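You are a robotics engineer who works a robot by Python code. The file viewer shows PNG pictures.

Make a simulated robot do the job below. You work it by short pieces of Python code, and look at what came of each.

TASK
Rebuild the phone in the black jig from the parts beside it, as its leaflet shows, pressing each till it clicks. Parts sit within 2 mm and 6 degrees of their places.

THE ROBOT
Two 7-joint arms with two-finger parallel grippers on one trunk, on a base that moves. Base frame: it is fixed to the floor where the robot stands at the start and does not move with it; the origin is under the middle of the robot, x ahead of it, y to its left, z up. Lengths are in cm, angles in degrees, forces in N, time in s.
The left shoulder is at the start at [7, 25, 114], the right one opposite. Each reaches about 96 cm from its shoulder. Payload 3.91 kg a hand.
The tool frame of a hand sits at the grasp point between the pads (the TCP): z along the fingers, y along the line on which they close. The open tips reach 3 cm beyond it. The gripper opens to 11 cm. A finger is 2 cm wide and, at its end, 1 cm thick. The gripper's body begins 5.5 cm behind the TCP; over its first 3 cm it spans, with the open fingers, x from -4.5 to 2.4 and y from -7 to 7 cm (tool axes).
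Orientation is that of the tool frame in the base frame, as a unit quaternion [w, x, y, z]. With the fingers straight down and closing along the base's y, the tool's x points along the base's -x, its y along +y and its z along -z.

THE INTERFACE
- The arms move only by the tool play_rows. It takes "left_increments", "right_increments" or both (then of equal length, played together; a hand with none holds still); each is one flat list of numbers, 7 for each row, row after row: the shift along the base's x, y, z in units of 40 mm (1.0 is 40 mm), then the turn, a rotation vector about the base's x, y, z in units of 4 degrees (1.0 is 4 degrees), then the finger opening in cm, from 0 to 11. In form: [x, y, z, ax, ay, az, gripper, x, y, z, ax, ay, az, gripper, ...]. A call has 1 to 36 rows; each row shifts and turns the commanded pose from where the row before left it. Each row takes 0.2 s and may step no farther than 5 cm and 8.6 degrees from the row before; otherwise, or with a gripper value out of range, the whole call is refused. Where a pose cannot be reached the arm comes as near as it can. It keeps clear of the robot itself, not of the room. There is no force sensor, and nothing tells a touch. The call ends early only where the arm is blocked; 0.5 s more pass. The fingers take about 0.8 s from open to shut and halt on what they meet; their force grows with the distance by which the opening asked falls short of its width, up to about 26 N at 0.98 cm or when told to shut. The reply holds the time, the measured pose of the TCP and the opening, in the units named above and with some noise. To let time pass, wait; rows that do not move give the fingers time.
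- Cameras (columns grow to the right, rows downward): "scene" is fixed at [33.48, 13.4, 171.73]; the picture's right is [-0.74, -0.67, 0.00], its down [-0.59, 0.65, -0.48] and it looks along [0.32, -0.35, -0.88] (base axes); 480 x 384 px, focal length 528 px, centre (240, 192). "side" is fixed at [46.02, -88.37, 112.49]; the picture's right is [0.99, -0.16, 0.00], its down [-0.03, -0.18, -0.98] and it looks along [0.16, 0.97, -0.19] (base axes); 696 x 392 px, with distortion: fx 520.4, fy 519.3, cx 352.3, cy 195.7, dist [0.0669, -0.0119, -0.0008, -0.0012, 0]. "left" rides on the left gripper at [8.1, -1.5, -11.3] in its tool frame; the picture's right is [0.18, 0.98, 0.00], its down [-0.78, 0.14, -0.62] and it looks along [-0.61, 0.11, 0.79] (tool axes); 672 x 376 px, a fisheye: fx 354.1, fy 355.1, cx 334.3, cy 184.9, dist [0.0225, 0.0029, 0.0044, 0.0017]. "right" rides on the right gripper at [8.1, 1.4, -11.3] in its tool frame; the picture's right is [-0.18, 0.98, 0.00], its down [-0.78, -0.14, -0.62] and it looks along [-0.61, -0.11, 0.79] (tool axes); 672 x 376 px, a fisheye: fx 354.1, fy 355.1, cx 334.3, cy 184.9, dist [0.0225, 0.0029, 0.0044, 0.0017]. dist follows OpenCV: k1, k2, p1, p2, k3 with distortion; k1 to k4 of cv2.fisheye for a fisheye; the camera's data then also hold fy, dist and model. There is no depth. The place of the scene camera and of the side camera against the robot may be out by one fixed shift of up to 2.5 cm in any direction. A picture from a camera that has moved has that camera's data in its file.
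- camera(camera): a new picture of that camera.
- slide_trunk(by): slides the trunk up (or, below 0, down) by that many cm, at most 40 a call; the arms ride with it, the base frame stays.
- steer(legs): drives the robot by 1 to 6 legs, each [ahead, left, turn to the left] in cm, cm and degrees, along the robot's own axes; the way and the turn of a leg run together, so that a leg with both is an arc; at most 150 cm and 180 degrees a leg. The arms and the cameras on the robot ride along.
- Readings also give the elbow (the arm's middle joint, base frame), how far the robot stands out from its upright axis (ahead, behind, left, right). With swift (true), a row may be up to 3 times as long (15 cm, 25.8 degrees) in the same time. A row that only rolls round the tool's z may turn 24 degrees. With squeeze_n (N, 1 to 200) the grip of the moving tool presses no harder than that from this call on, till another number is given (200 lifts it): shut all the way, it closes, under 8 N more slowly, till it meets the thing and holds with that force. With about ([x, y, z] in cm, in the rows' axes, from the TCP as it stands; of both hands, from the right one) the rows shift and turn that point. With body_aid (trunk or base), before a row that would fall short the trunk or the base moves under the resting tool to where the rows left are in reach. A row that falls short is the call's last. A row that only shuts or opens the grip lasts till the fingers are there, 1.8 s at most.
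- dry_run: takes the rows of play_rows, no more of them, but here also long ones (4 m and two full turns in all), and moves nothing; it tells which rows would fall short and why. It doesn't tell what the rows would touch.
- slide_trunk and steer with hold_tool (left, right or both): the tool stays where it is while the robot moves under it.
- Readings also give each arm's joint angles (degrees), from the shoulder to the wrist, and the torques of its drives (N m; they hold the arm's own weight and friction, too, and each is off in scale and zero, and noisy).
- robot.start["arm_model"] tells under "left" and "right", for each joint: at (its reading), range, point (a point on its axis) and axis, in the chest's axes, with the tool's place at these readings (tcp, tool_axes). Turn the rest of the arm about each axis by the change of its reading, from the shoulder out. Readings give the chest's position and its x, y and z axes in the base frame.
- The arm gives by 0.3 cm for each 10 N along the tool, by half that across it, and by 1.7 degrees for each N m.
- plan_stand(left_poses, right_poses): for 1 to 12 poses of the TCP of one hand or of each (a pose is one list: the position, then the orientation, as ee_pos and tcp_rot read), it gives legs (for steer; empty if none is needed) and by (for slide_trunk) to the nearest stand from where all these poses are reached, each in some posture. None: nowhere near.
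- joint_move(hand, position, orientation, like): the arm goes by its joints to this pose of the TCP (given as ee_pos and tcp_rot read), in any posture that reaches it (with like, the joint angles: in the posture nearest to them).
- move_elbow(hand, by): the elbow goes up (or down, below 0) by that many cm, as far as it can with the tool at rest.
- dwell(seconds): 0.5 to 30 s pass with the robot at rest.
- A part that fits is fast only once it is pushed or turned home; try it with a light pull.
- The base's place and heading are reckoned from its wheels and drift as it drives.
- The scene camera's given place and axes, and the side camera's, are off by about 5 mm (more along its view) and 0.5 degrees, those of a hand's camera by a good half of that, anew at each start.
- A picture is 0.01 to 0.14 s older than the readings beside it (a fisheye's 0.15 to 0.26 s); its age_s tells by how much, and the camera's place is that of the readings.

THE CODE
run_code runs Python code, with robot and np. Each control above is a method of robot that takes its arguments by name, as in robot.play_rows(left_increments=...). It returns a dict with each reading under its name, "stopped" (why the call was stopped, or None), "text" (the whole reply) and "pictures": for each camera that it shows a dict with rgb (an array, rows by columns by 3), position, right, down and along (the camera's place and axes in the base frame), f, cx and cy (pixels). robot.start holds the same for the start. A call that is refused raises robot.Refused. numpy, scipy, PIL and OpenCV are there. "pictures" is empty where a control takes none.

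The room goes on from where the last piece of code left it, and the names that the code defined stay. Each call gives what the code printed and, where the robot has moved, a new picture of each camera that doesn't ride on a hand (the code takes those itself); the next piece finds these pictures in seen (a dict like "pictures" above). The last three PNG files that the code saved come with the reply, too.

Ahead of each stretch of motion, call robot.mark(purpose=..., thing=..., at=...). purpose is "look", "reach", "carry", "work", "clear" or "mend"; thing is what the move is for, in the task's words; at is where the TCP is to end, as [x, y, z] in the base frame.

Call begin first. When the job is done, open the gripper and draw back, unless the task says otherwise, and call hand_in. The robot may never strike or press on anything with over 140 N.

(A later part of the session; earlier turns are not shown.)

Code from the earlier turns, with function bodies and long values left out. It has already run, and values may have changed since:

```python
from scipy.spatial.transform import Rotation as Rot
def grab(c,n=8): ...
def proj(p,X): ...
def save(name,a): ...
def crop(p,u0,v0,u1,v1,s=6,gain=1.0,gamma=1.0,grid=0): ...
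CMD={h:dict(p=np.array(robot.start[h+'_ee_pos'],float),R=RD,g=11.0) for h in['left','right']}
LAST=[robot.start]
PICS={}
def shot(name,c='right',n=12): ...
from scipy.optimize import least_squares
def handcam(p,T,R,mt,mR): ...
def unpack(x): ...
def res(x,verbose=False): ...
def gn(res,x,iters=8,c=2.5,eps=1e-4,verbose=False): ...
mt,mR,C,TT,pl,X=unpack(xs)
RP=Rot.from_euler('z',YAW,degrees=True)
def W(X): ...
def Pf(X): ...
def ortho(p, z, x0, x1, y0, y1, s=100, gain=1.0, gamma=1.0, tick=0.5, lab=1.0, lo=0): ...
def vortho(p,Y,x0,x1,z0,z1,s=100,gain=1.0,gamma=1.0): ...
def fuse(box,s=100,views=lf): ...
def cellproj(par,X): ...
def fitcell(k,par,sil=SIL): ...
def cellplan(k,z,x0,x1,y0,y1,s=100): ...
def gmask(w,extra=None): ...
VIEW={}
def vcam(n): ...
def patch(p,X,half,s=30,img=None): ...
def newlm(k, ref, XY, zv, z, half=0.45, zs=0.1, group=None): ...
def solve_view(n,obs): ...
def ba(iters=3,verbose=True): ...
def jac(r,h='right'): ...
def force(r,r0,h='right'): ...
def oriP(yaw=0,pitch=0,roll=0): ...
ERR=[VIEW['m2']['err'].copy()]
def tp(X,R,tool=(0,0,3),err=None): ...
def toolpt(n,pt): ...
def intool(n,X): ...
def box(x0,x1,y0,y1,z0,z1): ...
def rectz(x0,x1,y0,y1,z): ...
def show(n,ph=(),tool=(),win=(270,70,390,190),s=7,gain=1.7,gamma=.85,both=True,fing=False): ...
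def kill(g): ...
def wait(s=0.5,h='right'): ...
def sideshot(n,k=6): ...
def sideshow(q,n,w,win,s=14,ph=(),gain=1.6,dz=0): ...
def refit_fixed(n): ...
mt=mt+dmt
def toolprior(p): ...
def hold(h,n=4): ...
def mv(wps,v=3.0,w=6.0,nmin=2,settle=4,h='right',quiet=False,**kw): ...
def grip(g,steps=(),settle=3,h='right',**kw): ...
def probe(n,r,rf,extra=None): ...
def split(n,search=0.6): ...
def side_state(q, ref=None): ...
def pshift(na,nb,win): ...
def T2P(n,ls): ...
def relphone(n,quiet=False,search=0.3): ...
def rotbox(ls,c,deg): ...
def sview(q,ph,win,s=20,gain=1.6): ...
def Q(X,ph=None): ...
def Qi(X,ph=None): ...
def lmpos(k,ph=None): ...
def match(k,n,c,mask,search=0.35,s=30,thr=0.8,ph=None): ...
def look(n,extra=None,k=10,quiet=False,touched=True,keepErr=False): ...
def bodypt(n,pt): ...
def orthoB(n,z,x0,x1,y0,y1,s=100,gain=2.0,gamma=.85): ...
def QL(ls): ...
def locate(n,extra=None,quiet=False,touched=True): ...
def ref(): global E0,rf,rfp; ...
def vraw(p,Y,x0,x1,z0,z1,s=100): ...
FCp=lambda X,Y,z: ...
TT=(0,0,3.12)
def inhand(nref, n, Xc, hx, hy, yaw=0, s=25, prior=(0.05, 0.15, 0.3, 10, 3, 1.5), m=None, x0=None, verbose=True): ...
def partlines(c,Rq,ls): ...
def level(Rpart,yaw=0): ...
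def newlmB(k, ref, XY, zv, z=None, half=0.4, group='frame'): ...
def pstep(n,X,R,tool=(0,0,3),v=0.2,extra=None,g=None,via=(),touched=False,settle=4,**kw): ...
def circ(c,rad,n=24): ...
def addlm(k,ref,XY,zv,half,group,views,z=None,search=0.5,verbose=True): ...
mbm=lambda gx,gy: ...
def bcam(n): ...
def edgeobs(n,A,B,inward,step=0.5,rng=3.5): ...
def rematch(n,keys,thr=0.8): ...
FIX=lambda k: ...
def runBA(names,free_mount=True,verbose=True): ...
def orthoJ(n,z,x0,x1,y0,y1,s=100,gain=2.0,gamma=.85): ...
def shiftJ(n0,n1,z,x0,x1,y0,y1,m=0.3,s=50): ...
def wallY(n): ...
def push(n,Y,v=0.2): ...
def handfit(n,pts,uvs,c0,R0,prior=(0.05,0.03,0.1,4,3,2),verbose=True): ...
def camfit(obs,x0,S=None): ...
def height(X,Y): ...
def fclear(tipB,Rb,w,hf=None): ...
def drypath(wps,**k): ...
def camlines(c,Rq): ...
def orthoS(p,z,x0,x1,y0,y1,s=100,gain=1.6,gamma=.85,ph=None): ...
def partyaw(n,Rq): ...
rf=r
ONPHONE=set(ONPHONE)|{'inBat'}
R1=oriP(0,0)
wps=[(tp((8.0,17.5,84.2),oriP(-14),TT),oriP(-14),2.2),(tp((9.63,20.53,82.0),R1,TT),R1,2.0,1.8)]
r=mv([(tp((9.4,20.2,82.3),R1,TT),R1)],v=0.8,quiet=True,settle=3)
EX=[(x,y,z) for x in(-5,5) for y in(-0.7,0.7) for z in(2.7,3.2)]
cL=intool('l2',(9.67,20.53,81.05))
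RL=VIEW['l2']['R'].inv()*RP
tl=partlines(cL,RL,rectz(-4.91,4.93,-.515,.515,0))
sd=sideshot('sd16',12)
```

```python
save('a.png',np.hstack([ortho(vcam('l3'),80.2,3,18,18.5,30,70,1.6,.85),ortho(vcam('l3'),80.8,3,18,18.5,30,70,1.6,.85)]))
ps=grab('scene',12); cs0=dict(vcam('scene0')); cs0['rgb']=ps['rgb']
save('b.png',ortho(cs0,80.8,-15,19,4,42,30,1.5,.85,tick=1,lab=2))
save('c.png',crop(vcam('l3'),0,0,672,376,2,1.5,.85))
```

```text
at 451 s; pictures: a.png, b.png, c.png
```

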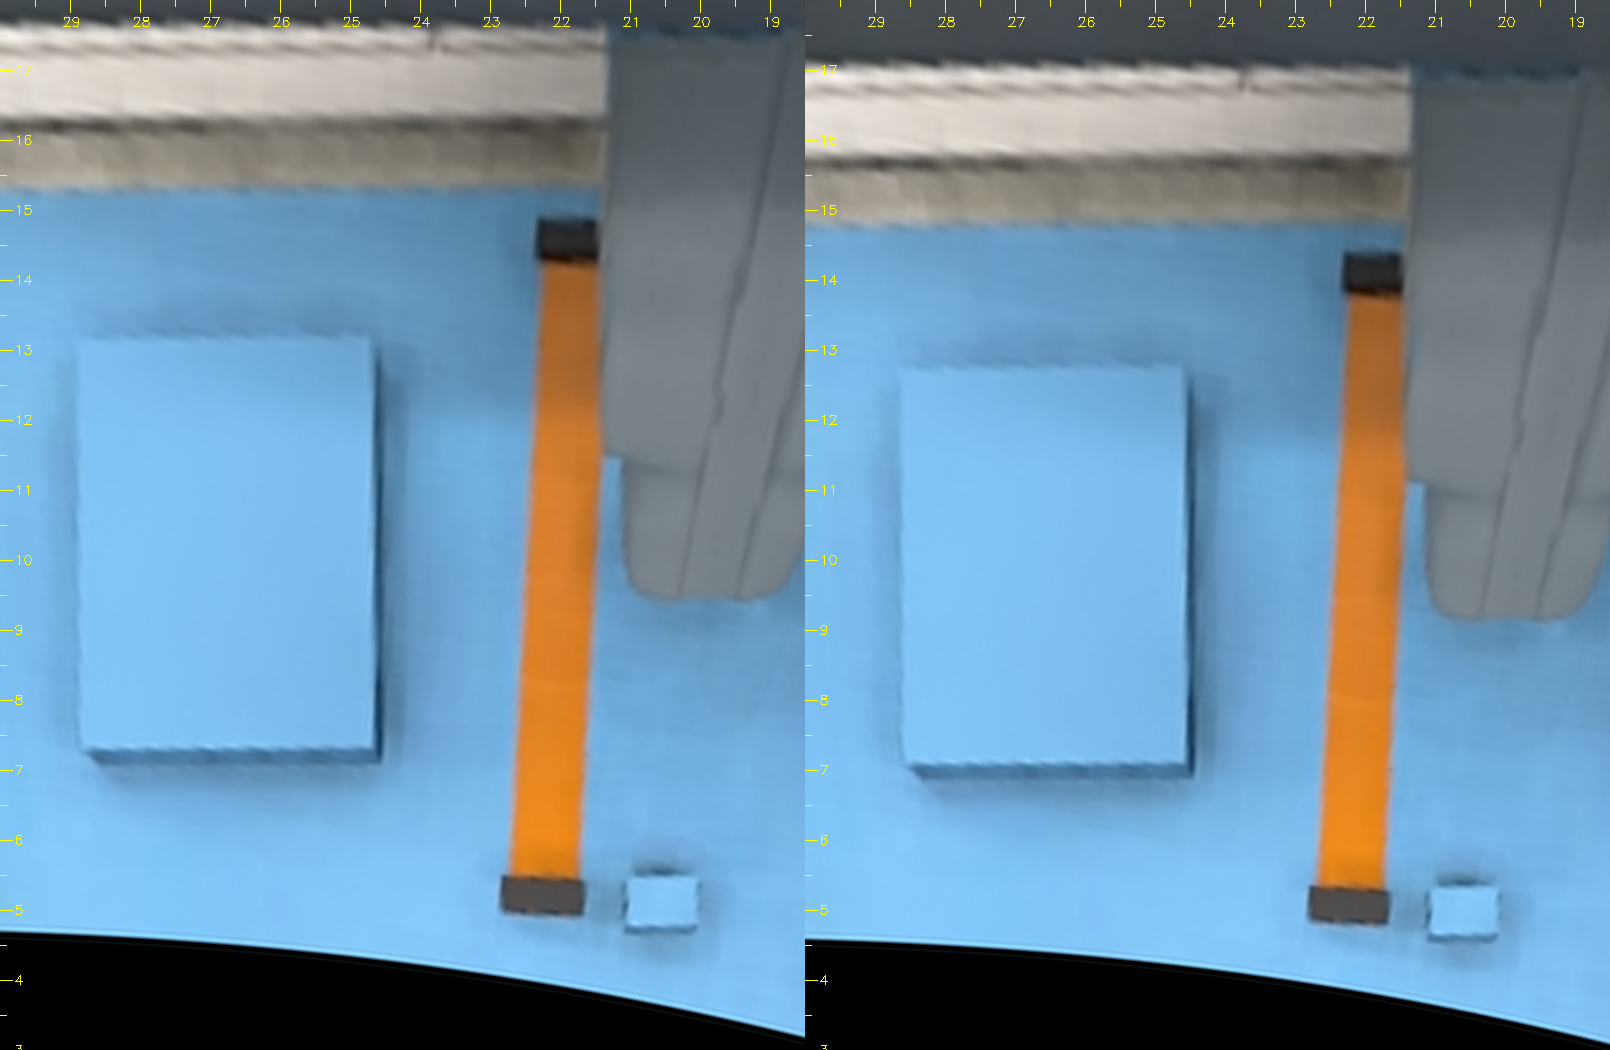

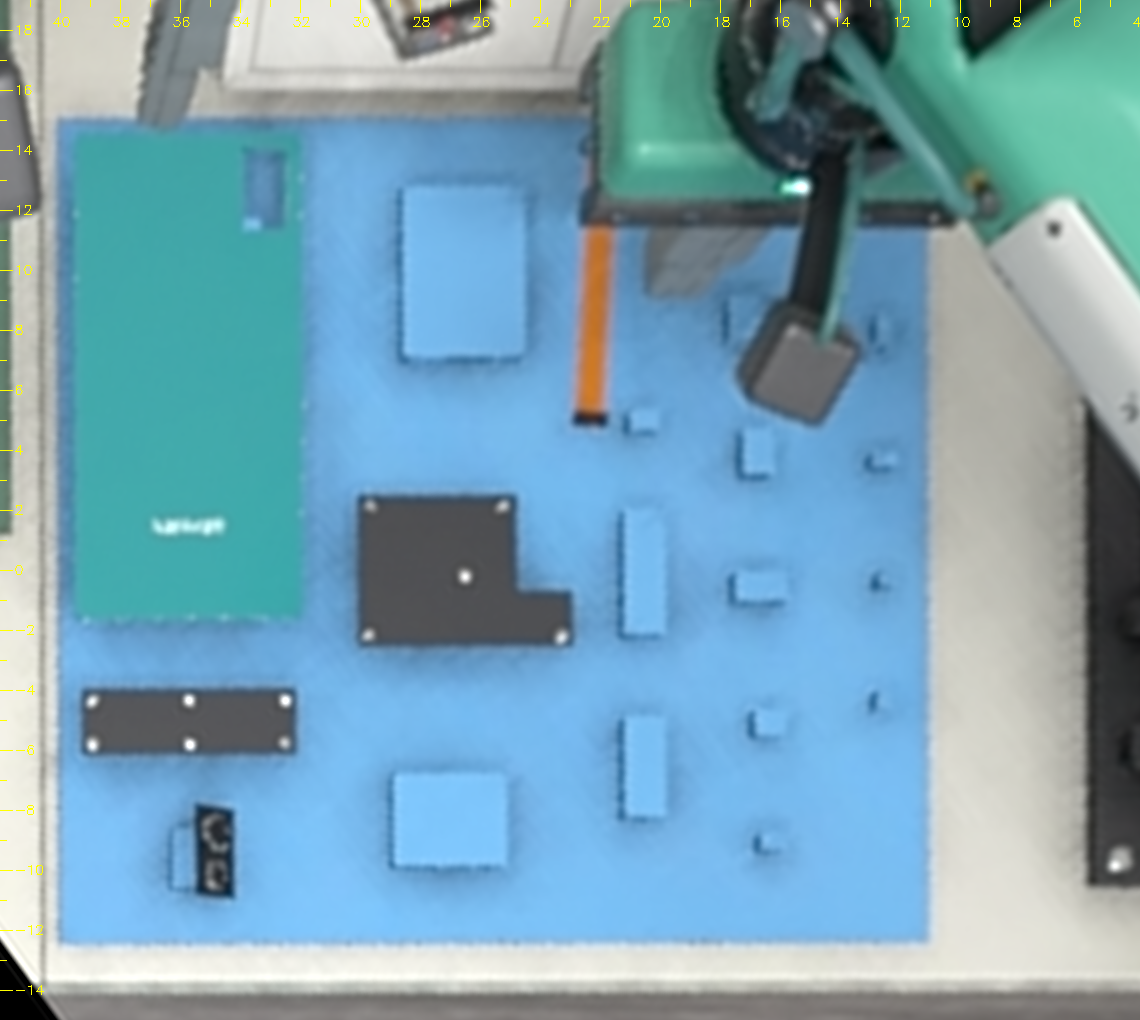

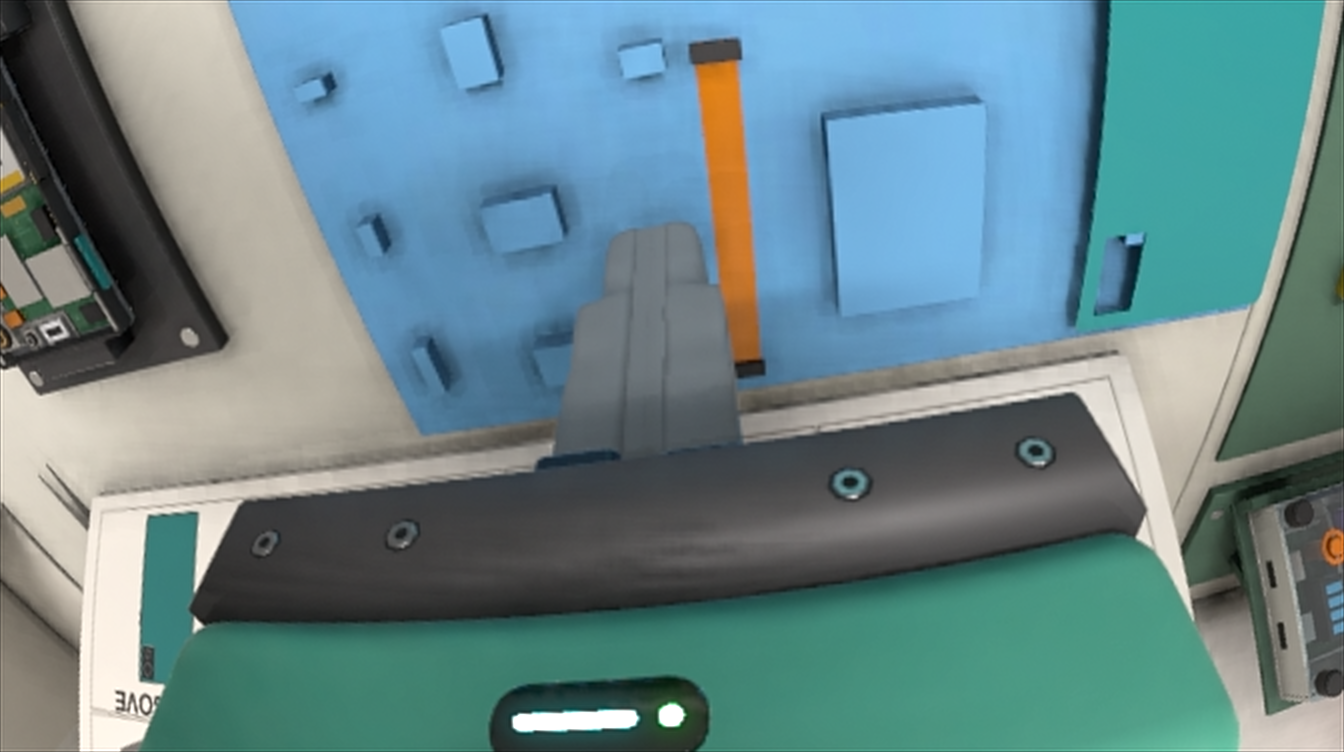

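```python
for k,XY,ref_ in [('bsN',(7.05,24.52),'l1')]: pass
CPp=np.array([1.0,0,3.12]); CMm=np.array([-1.0,0,3.12])
YF=-93
wps=[(tp((9.7,22.0,83.0),oriP(-50),TT),oriP(-50),6),(tp((9.8,22.0,82.4),oriP(YF,10),TT),oriP(YF,10),10.4),(tp((9.8,22.3,81.2),oriP(YF,47),CPp),oriP(YF,47)),(tp((9.8,22.3,80.0),oriP(YF,47),CPp),oriP(YF,47)),
 (tp((9.3,24,82.2),oriP(YF,30),CPp),oriP(YF,30)),(tp((9.0,26,82.5),oriP(-90,-10),CPp),oriP(-90,-10)),(tp((9.0,26.3,81.8),oriP(-90,-60),CPp),oriP(-90,-60)),(tp((9.0,26.3,81.8),oriP(-90,0),TT),oriP(-90,0))]
drypath(wps,v=8,w=15,ease=False)
print(Pf(np.array(LAST[0]['left_ee_pos'])), LAST[0]['right_elbow'])
save('a.png',np.hstack([ortho(vcam(n),80.8,3,17,18.5,29,60,1.6,.85) for n in ('l1','l3')]))
```

```text
24 every row is in reach
[  2.55777721  46.41524616 114.11      ] [43.89, -35.41, 103.3]
at 451 s; pictures: scene, side, a.png
```

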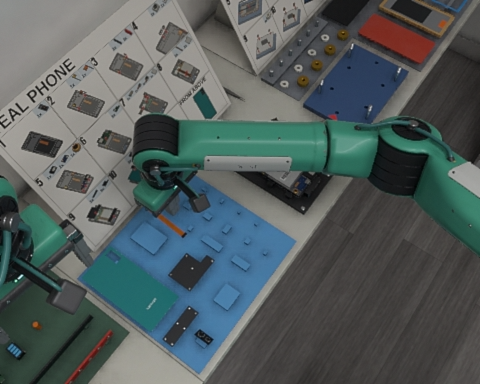

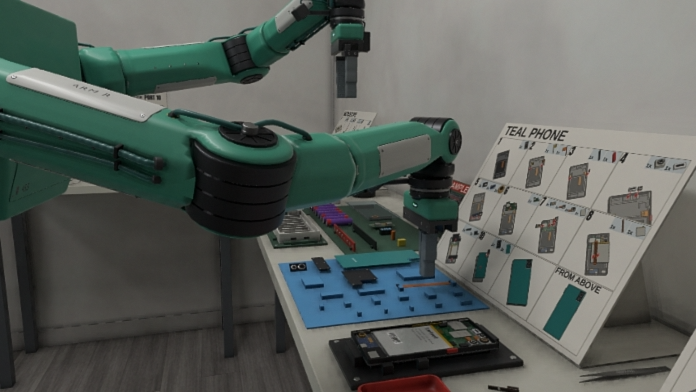

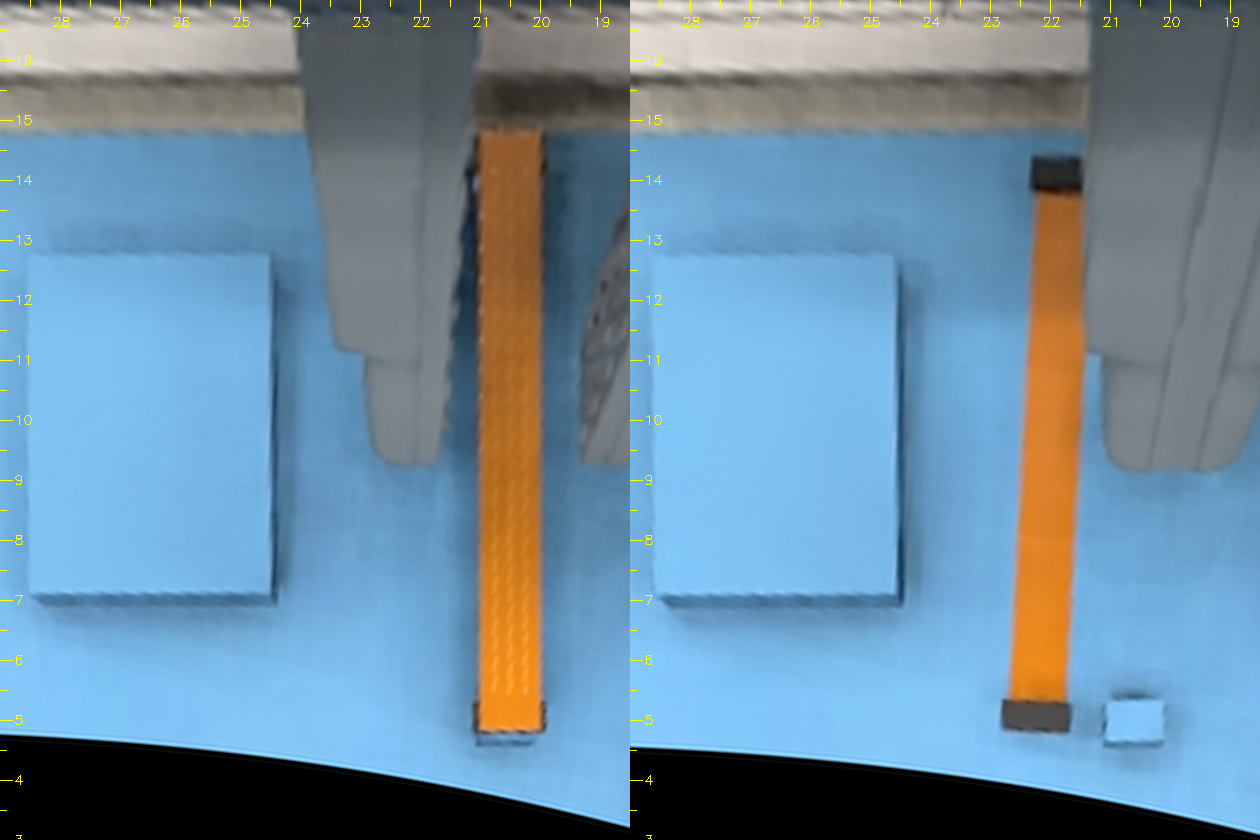

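```python
newlm('bsN','l1',(7.1,24.5),80.8,80.8,0.4,0.05,'fix'); newlm('bsF','l1',(12.78,24.52),80.8,80.8,0.4,0.05,'fix'); newlm('bsL','l1',(7.08,28.35),80.8,80.8,0.4,0.05,'fix')
newlm('fsN','l3',(5.0,20.6),80.8,80.8,0.65,0.05,'fix')
robot.mark(purpose='mend',thing='long flex',at=tp((9.85,22.3,80.0),oriP(YF,47),CPp).round(1).tolist())
R2=oriP(YF,10)
r=mv([(tp((9.6,21.5,83.2),oriP(-45),TT),oriP(-45),6),(tp((9.7,22.0,82.2),R2,TT),R2,10.4)],v=2,w=7.5,quiet=True,settle=4,squeeze_n=200)
look('l4'); print(toolpt('l4',TT), r['right_width'])
save('a.png',ortho(vcam('l4'),80.22,3,18,18.5,26,100,1.7,.85))
save('b.png',crop(vcam('l4'),150,40,520,230,4,1.6,.85,grid=10))
```

```text
l4 fixed 3 phone 0 rms 0.21 bad ['tcC', 'tcD'] sd [0.046 0.031 0.053] err [-0.055  0.288  0.411] rot [ 0.03 -0.05 -0.13] PH [ 0.02 -0.01  0.12]
[ 9.69727813 22.04105688 82.23400686] 10.39
at 455 s; pictures: scene, side, a.png, b.png
```

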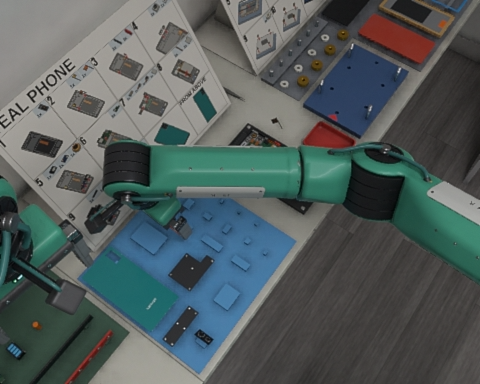

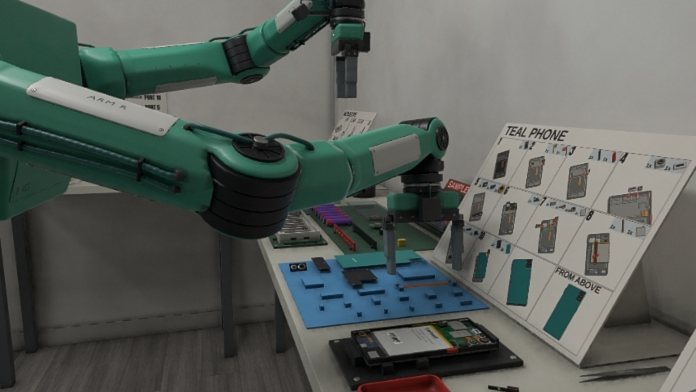

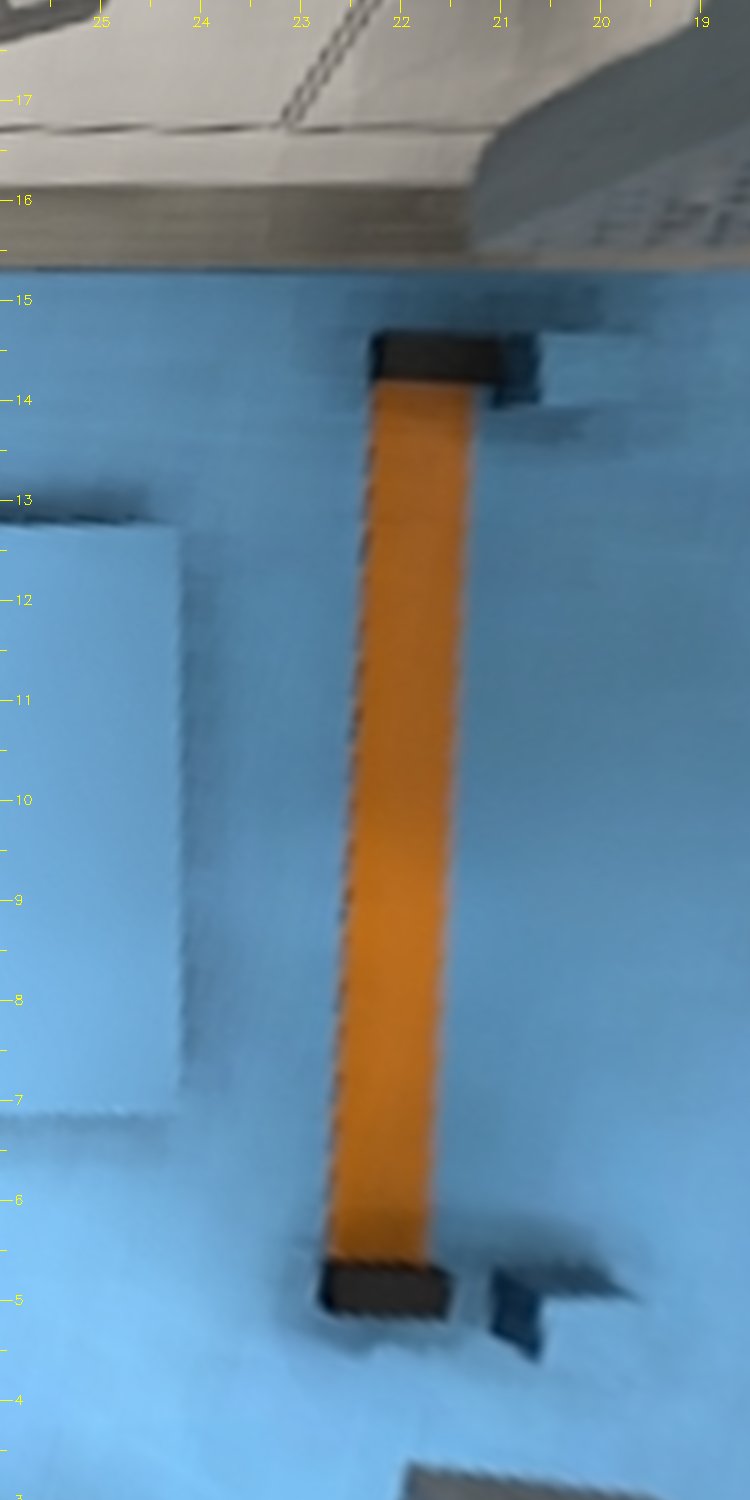

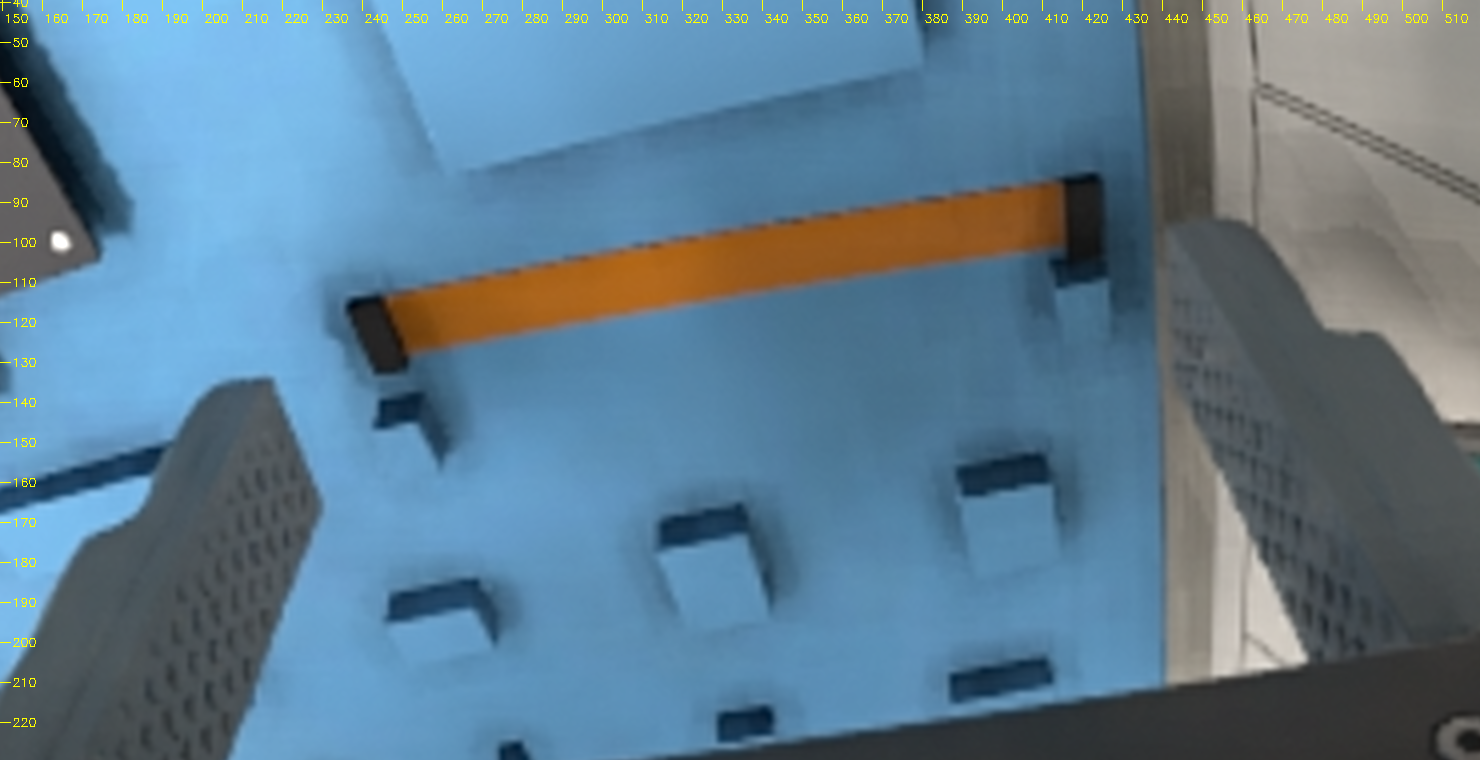

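```python
R3=oriP(YF,47)
r=mv([(tp((9.7,22.4,81.5),oriP(YF,30),CPp),oriP(YF,30),10.35),(tp((9.68,22.26,81.0),R3,CPp),R3,10.3)],v=1,w=6.5,quiet=False,settle=4)
print(r['right_elbow'],r['right_joint angles'])
look('l5',keepErr=True); print(toolpt('l5',CPp), r['right_width'])
FLX=rotbox if False else None
def flexlines(c,yaw,up=1):
    Rz=Rot.from_euler('z',yaw,degrees=True); L=box(-4.93,-4.41,-.59,.59,0,.25)+box(4.41,4.93,-.59,.59,0,.25)+rectz(-4.9,4.9,-.51,.51,0.03 if up else .25)
    return [np.array(c)+Rz.apply(l) for l in L]
save('a.png',show('l5',ph=flexlines((9.77,21.96,79.97),-3)+[np.array([(16.15,18,80.1),(16.15,28,80.1)])],fing=True,win=(190,60,480,170),s=5,both=False))
save('b.png',crop(vcam('l5'),0,0,672,376,2,1.6,.85))
```

```text
right t 458.0 pos [72.69 -7.16 83.99] err [-0.09  0.2   0.54] rot err [ 0.   -0.21 -0.02] w 10.39 stopped None
[45.32, -18.9, 104.77] [76.9, -5.9, -93.6, 40.8, -131.3, 111.5, -48.5]
l5 fixed 1 phone 0 rms 0.06 bad [] sd [0.073 0.079 0.038] err [-0.223  0.104  0.429] rot [-0.05 -0.25 -0.06] PH [ 0.02 -0.01  0.12]
[ 9.52283244 22.07161146 81.01995002] 10.39
at 458 s; pictures: scene, side, a.png, b.png
```

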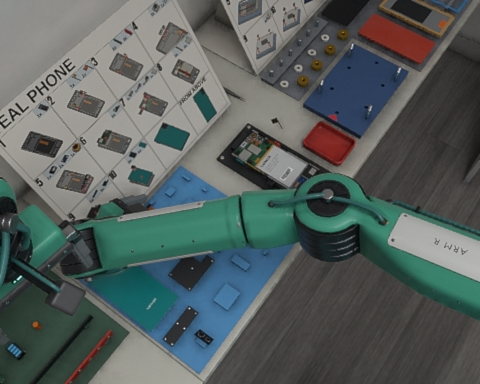

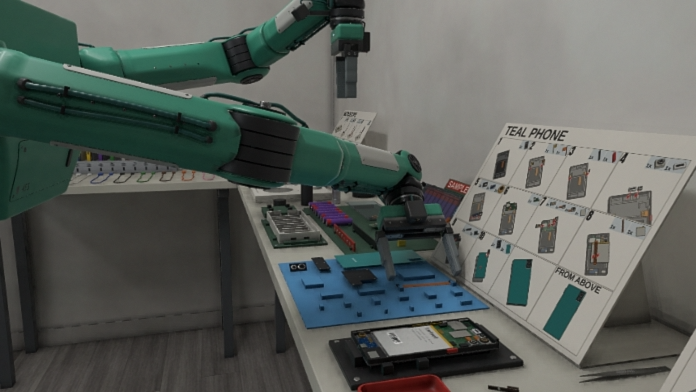

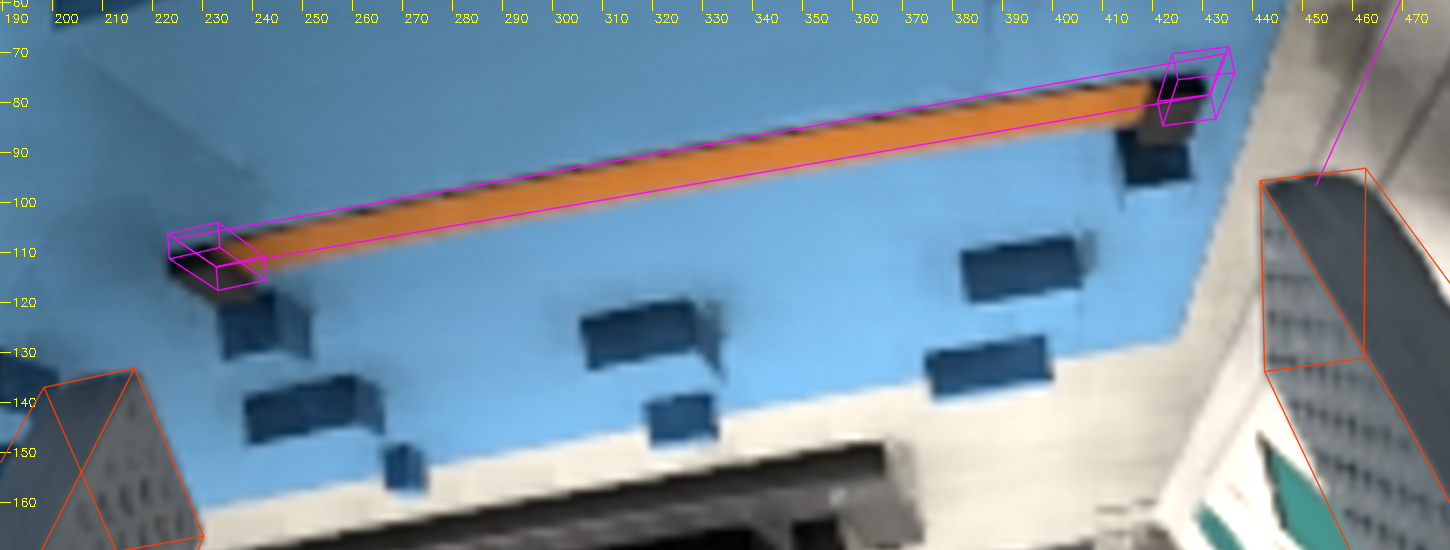

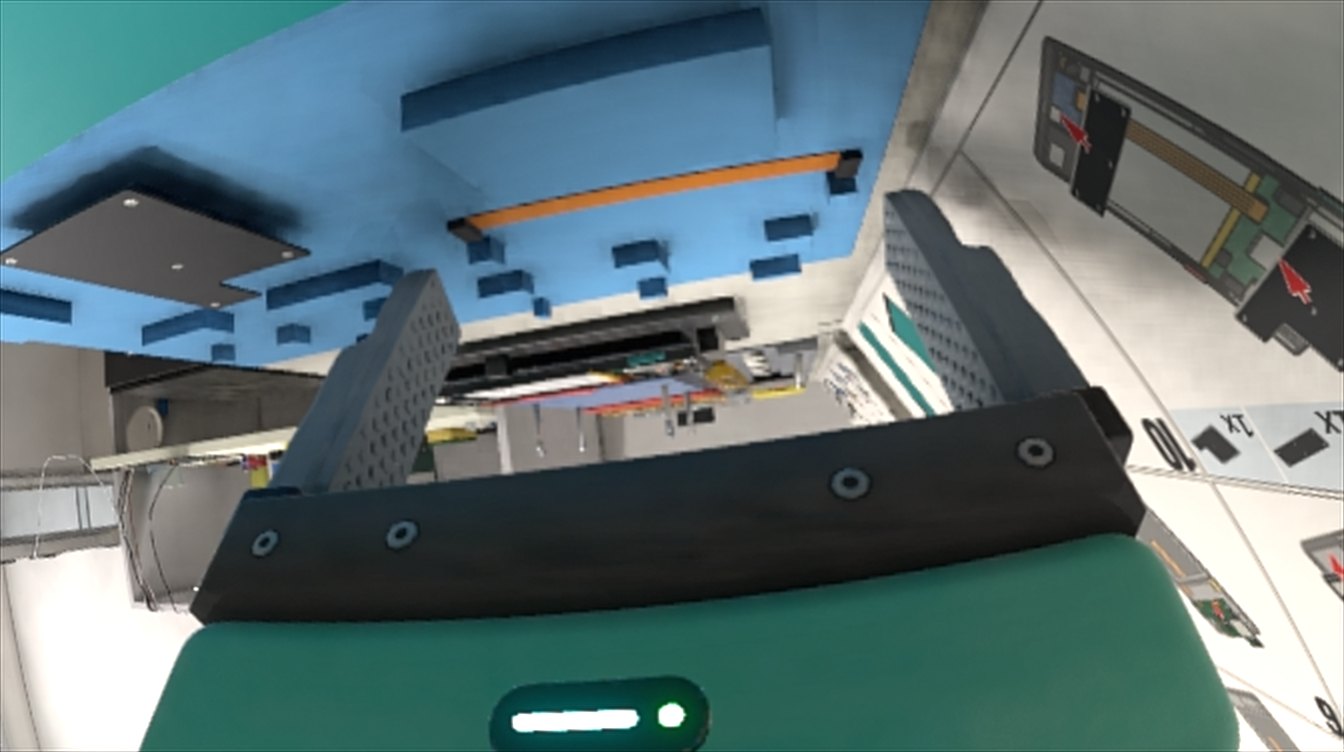

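```python
def manloc(n,pts,uvs,sr=0.15,st=0.2):
    p=PICS[n]; v=VIEW[n]; T0,R0=v['T0'],v['R0']; pts=np.array(pts,float); uvs=np.array(uvs,float)
    f=lambda x:np.concatenate([((proj(handcam(p,T0+x[:3],Rot.from_rotvec(np.radians(x[3:]))*R0,mt,mR),W(pts))-uvs)/0.7).ravel(),x[:3]/st,x[3:]/sr])
    so=least_squares(f,np.zeros(6)); x=so.x; v['T']=T0+x[:3]; v['R']=Rot.from_rotvec(np.radians(x[3:]))*R0; v['err']=v['T']-p['cmd']['p']
    print('res',(so.fun[:-6]*.7).round(1),'err',RP.inv().apply(v['err']).round(3),'rot',x[3:].round(2),'sd',np.sqrt(np.diag(np.linalg.inv(so.jac.T@so.jac)))[:3].round(2))
Rz_=Rot.from_euler('z',-3,degrees=True); cX=np.array([9.77,21.96,79.97])
fp=cX+Rz_.apply([(-4.93,.59,0),(-4.93,-.59,.25),(4.93,.59,0),(4.93,-.59,.25)])
manloc('l5',list(fp)+[(12.78,24.5,80.8)],[(222.7,110.7),(231.9,120.7),(430.1,74.1),(427.9,87.5),(388,58.5)])
print(toolpt('l5',CPp),[toolpt('l5',(1,y,3.12)).round(2) for y in(-5.2,5.2)])
save('a.png',np.vstack([show('l5',ph=flexlines(cX,-3)+[np.array([(16.15,18,80.1),(16.15,28,80.1)])],fing=True,win=w_,s=12) for w_ in[(205,95,265,145),(405,60,465,110)]]))
```

```text
res [-1.6 -3.9 -0.7 -2.5 -0.2 -6.2 -0.  -5.   1.7 14.3] err [-0.054  0.229  0.556] rot [ 0.83 -0.38 -0.15] sd [0.02 0.05 0.02]
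[ 9.71107824 22.23600618 81.124547  ] [array([ 4.52, 22.53, 81.06]), array([14.9 , 21.94, 81.18])]
at 458 s; pictures: a.png
```

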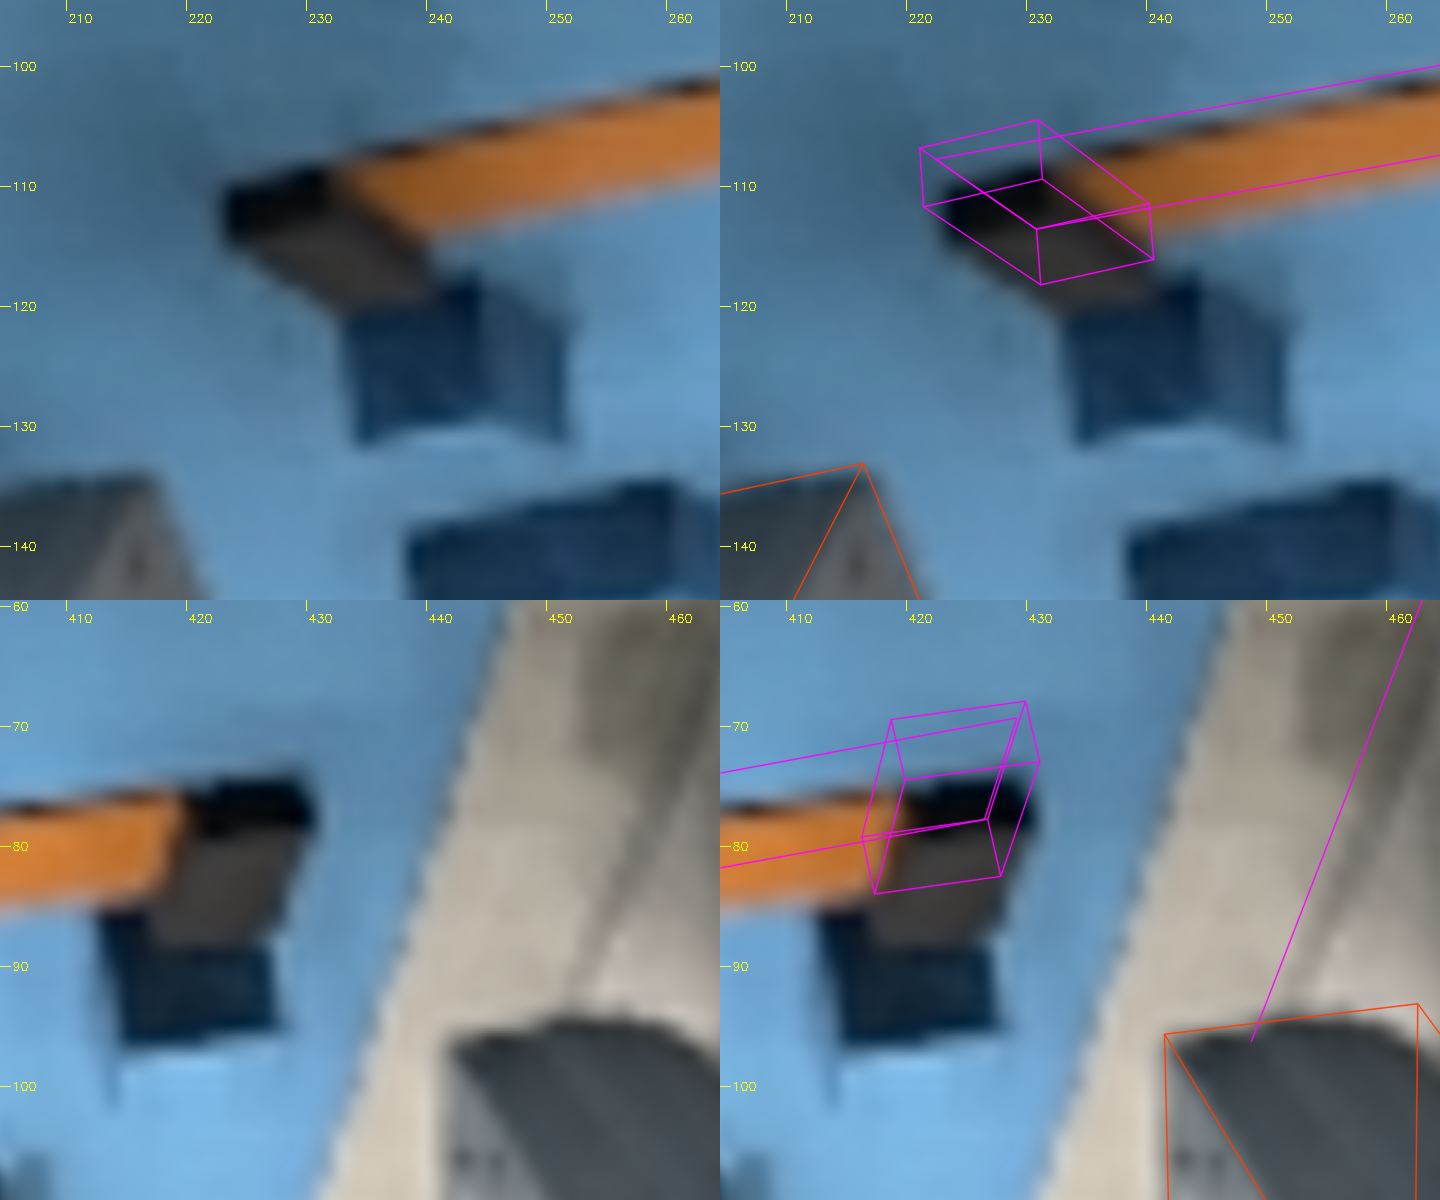

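```python
manloc('l5',list(fp),[(222.8,110.3),(232.3,121.0),(430.1,73.9),(427.7,87.7)])
print(toolpt('l5',CPp),[toolpt('l5',(1,y,3.12)).round(2) for y in(-5.2,5.2)])
save('a.png',np.vstack([show('l5',ph=flexlines(cX,-3)+[np.array([(16.15,18,80.1),(16.15,28,80.1)])],fing=True,win=w_,s=12) for w_ in[(205,95,265,145),(405,60,465,110)]]))
```

```text
res [-0.4  0.   0.   0.2  0.1 -0.2  0.3 -0.1] err [-0.007  0.444  0.368] rot [0.02 0.03 0.01] sd [0.02 0.06 0.03]
[ 9.73807327 22.41254826 80.95806463] [array([ 4.55, 22.69, 80.94]), array([14.93, 22.14, 80.98])]
at 458 s; pictures: a.png
```

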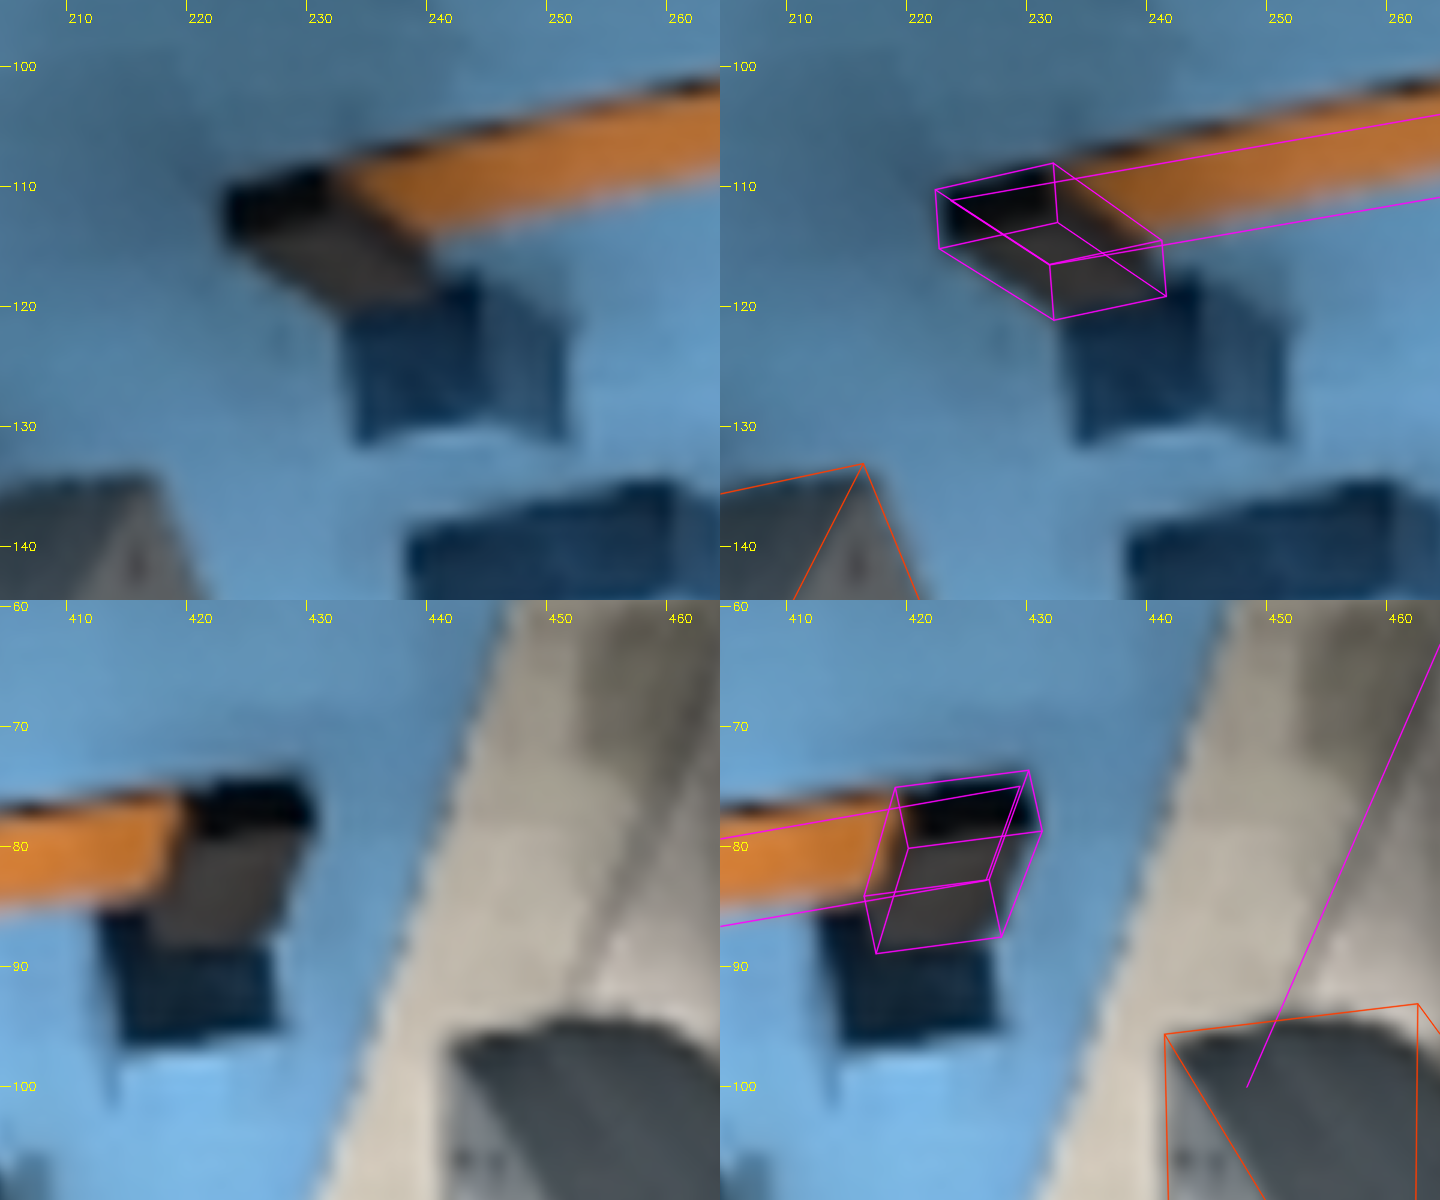

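```python
ERR[0]=RP.apply([-0.01,0.35,0.38]); ref()
r=mv([(tp((9.73,22.24,80.3),R3,CPp),R3,None,0.4),(tp((9.73,22.24,79.97),R3,CPp),R3)],v=0.15,quiet=True,settle=4)
print(RP.inv().apply(force(r,rf)).round(1),Pf(np.array(r['right_ee_pos']))-Pf(np.array(rf['right_ee_pos'])))
look('l6',keepErr=True,quiet=True)
v5=VIEW['l5']; VIEW['l6']['T']=CMD['right']['p']+v5['err']; VIEW['l6']['R']=v5['R']
save('a.png',np.vstack([show('l6',ph=flexlines(cX,-3),fing=True,win=w_,s=12) for w_ in[(195,110,255,160),(410,75,470,125)]]))
```

```text
[ 1.1 -1.6  2.3] [-0.06266747 -0.11389815 -0.82      ]
at 460 s; pictures: scene, side, a.png
```

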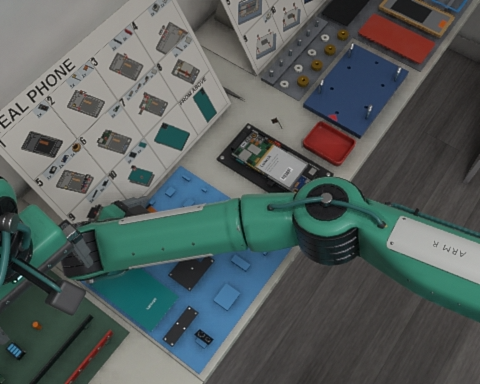

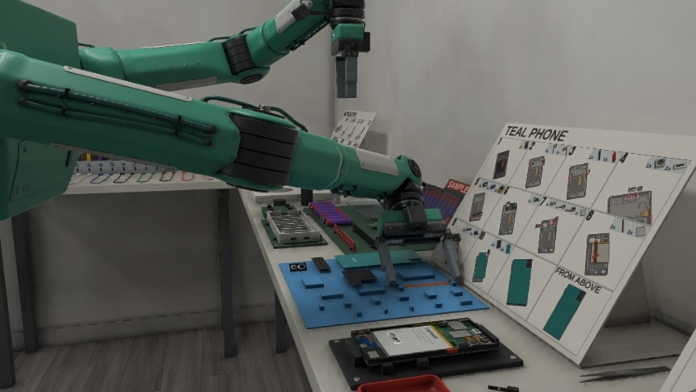

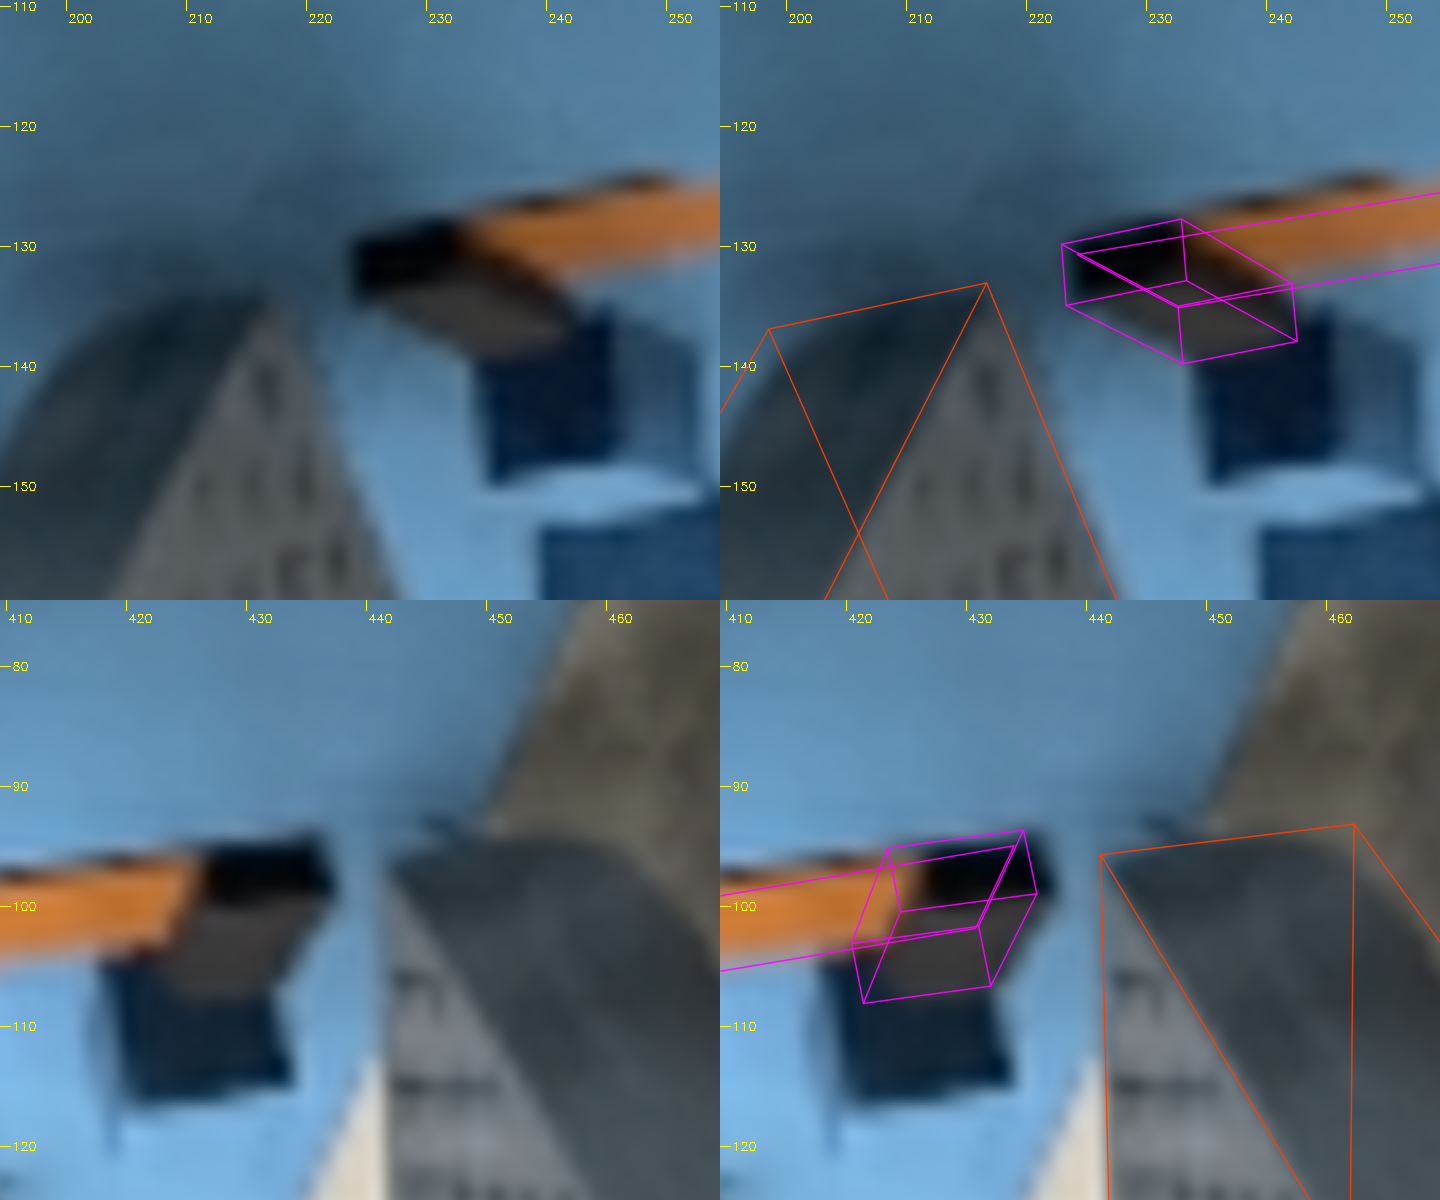

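```python
r=grip(0,settle=2,squeeze_n=6,quiet=True); print(r['right_width'])
shot('l7a',n=6)
if r['right_width']>9.5:
    r=mv([(tp((9.6,22.5,81.3),R3,CPp),R3)],v=0.5,quiet=True,settle=3); print(r['right_width'])
shot('l7',n=6)
save('a.png',np.vstack([crop(PICS[n]['rgb'],195,75,475,160,5,1.7,.85,grid=10) for n in('l6','l7a','l7')]))
```

```text
9.78
9.78
at 463 s; pictures: scene, side, a.png
```

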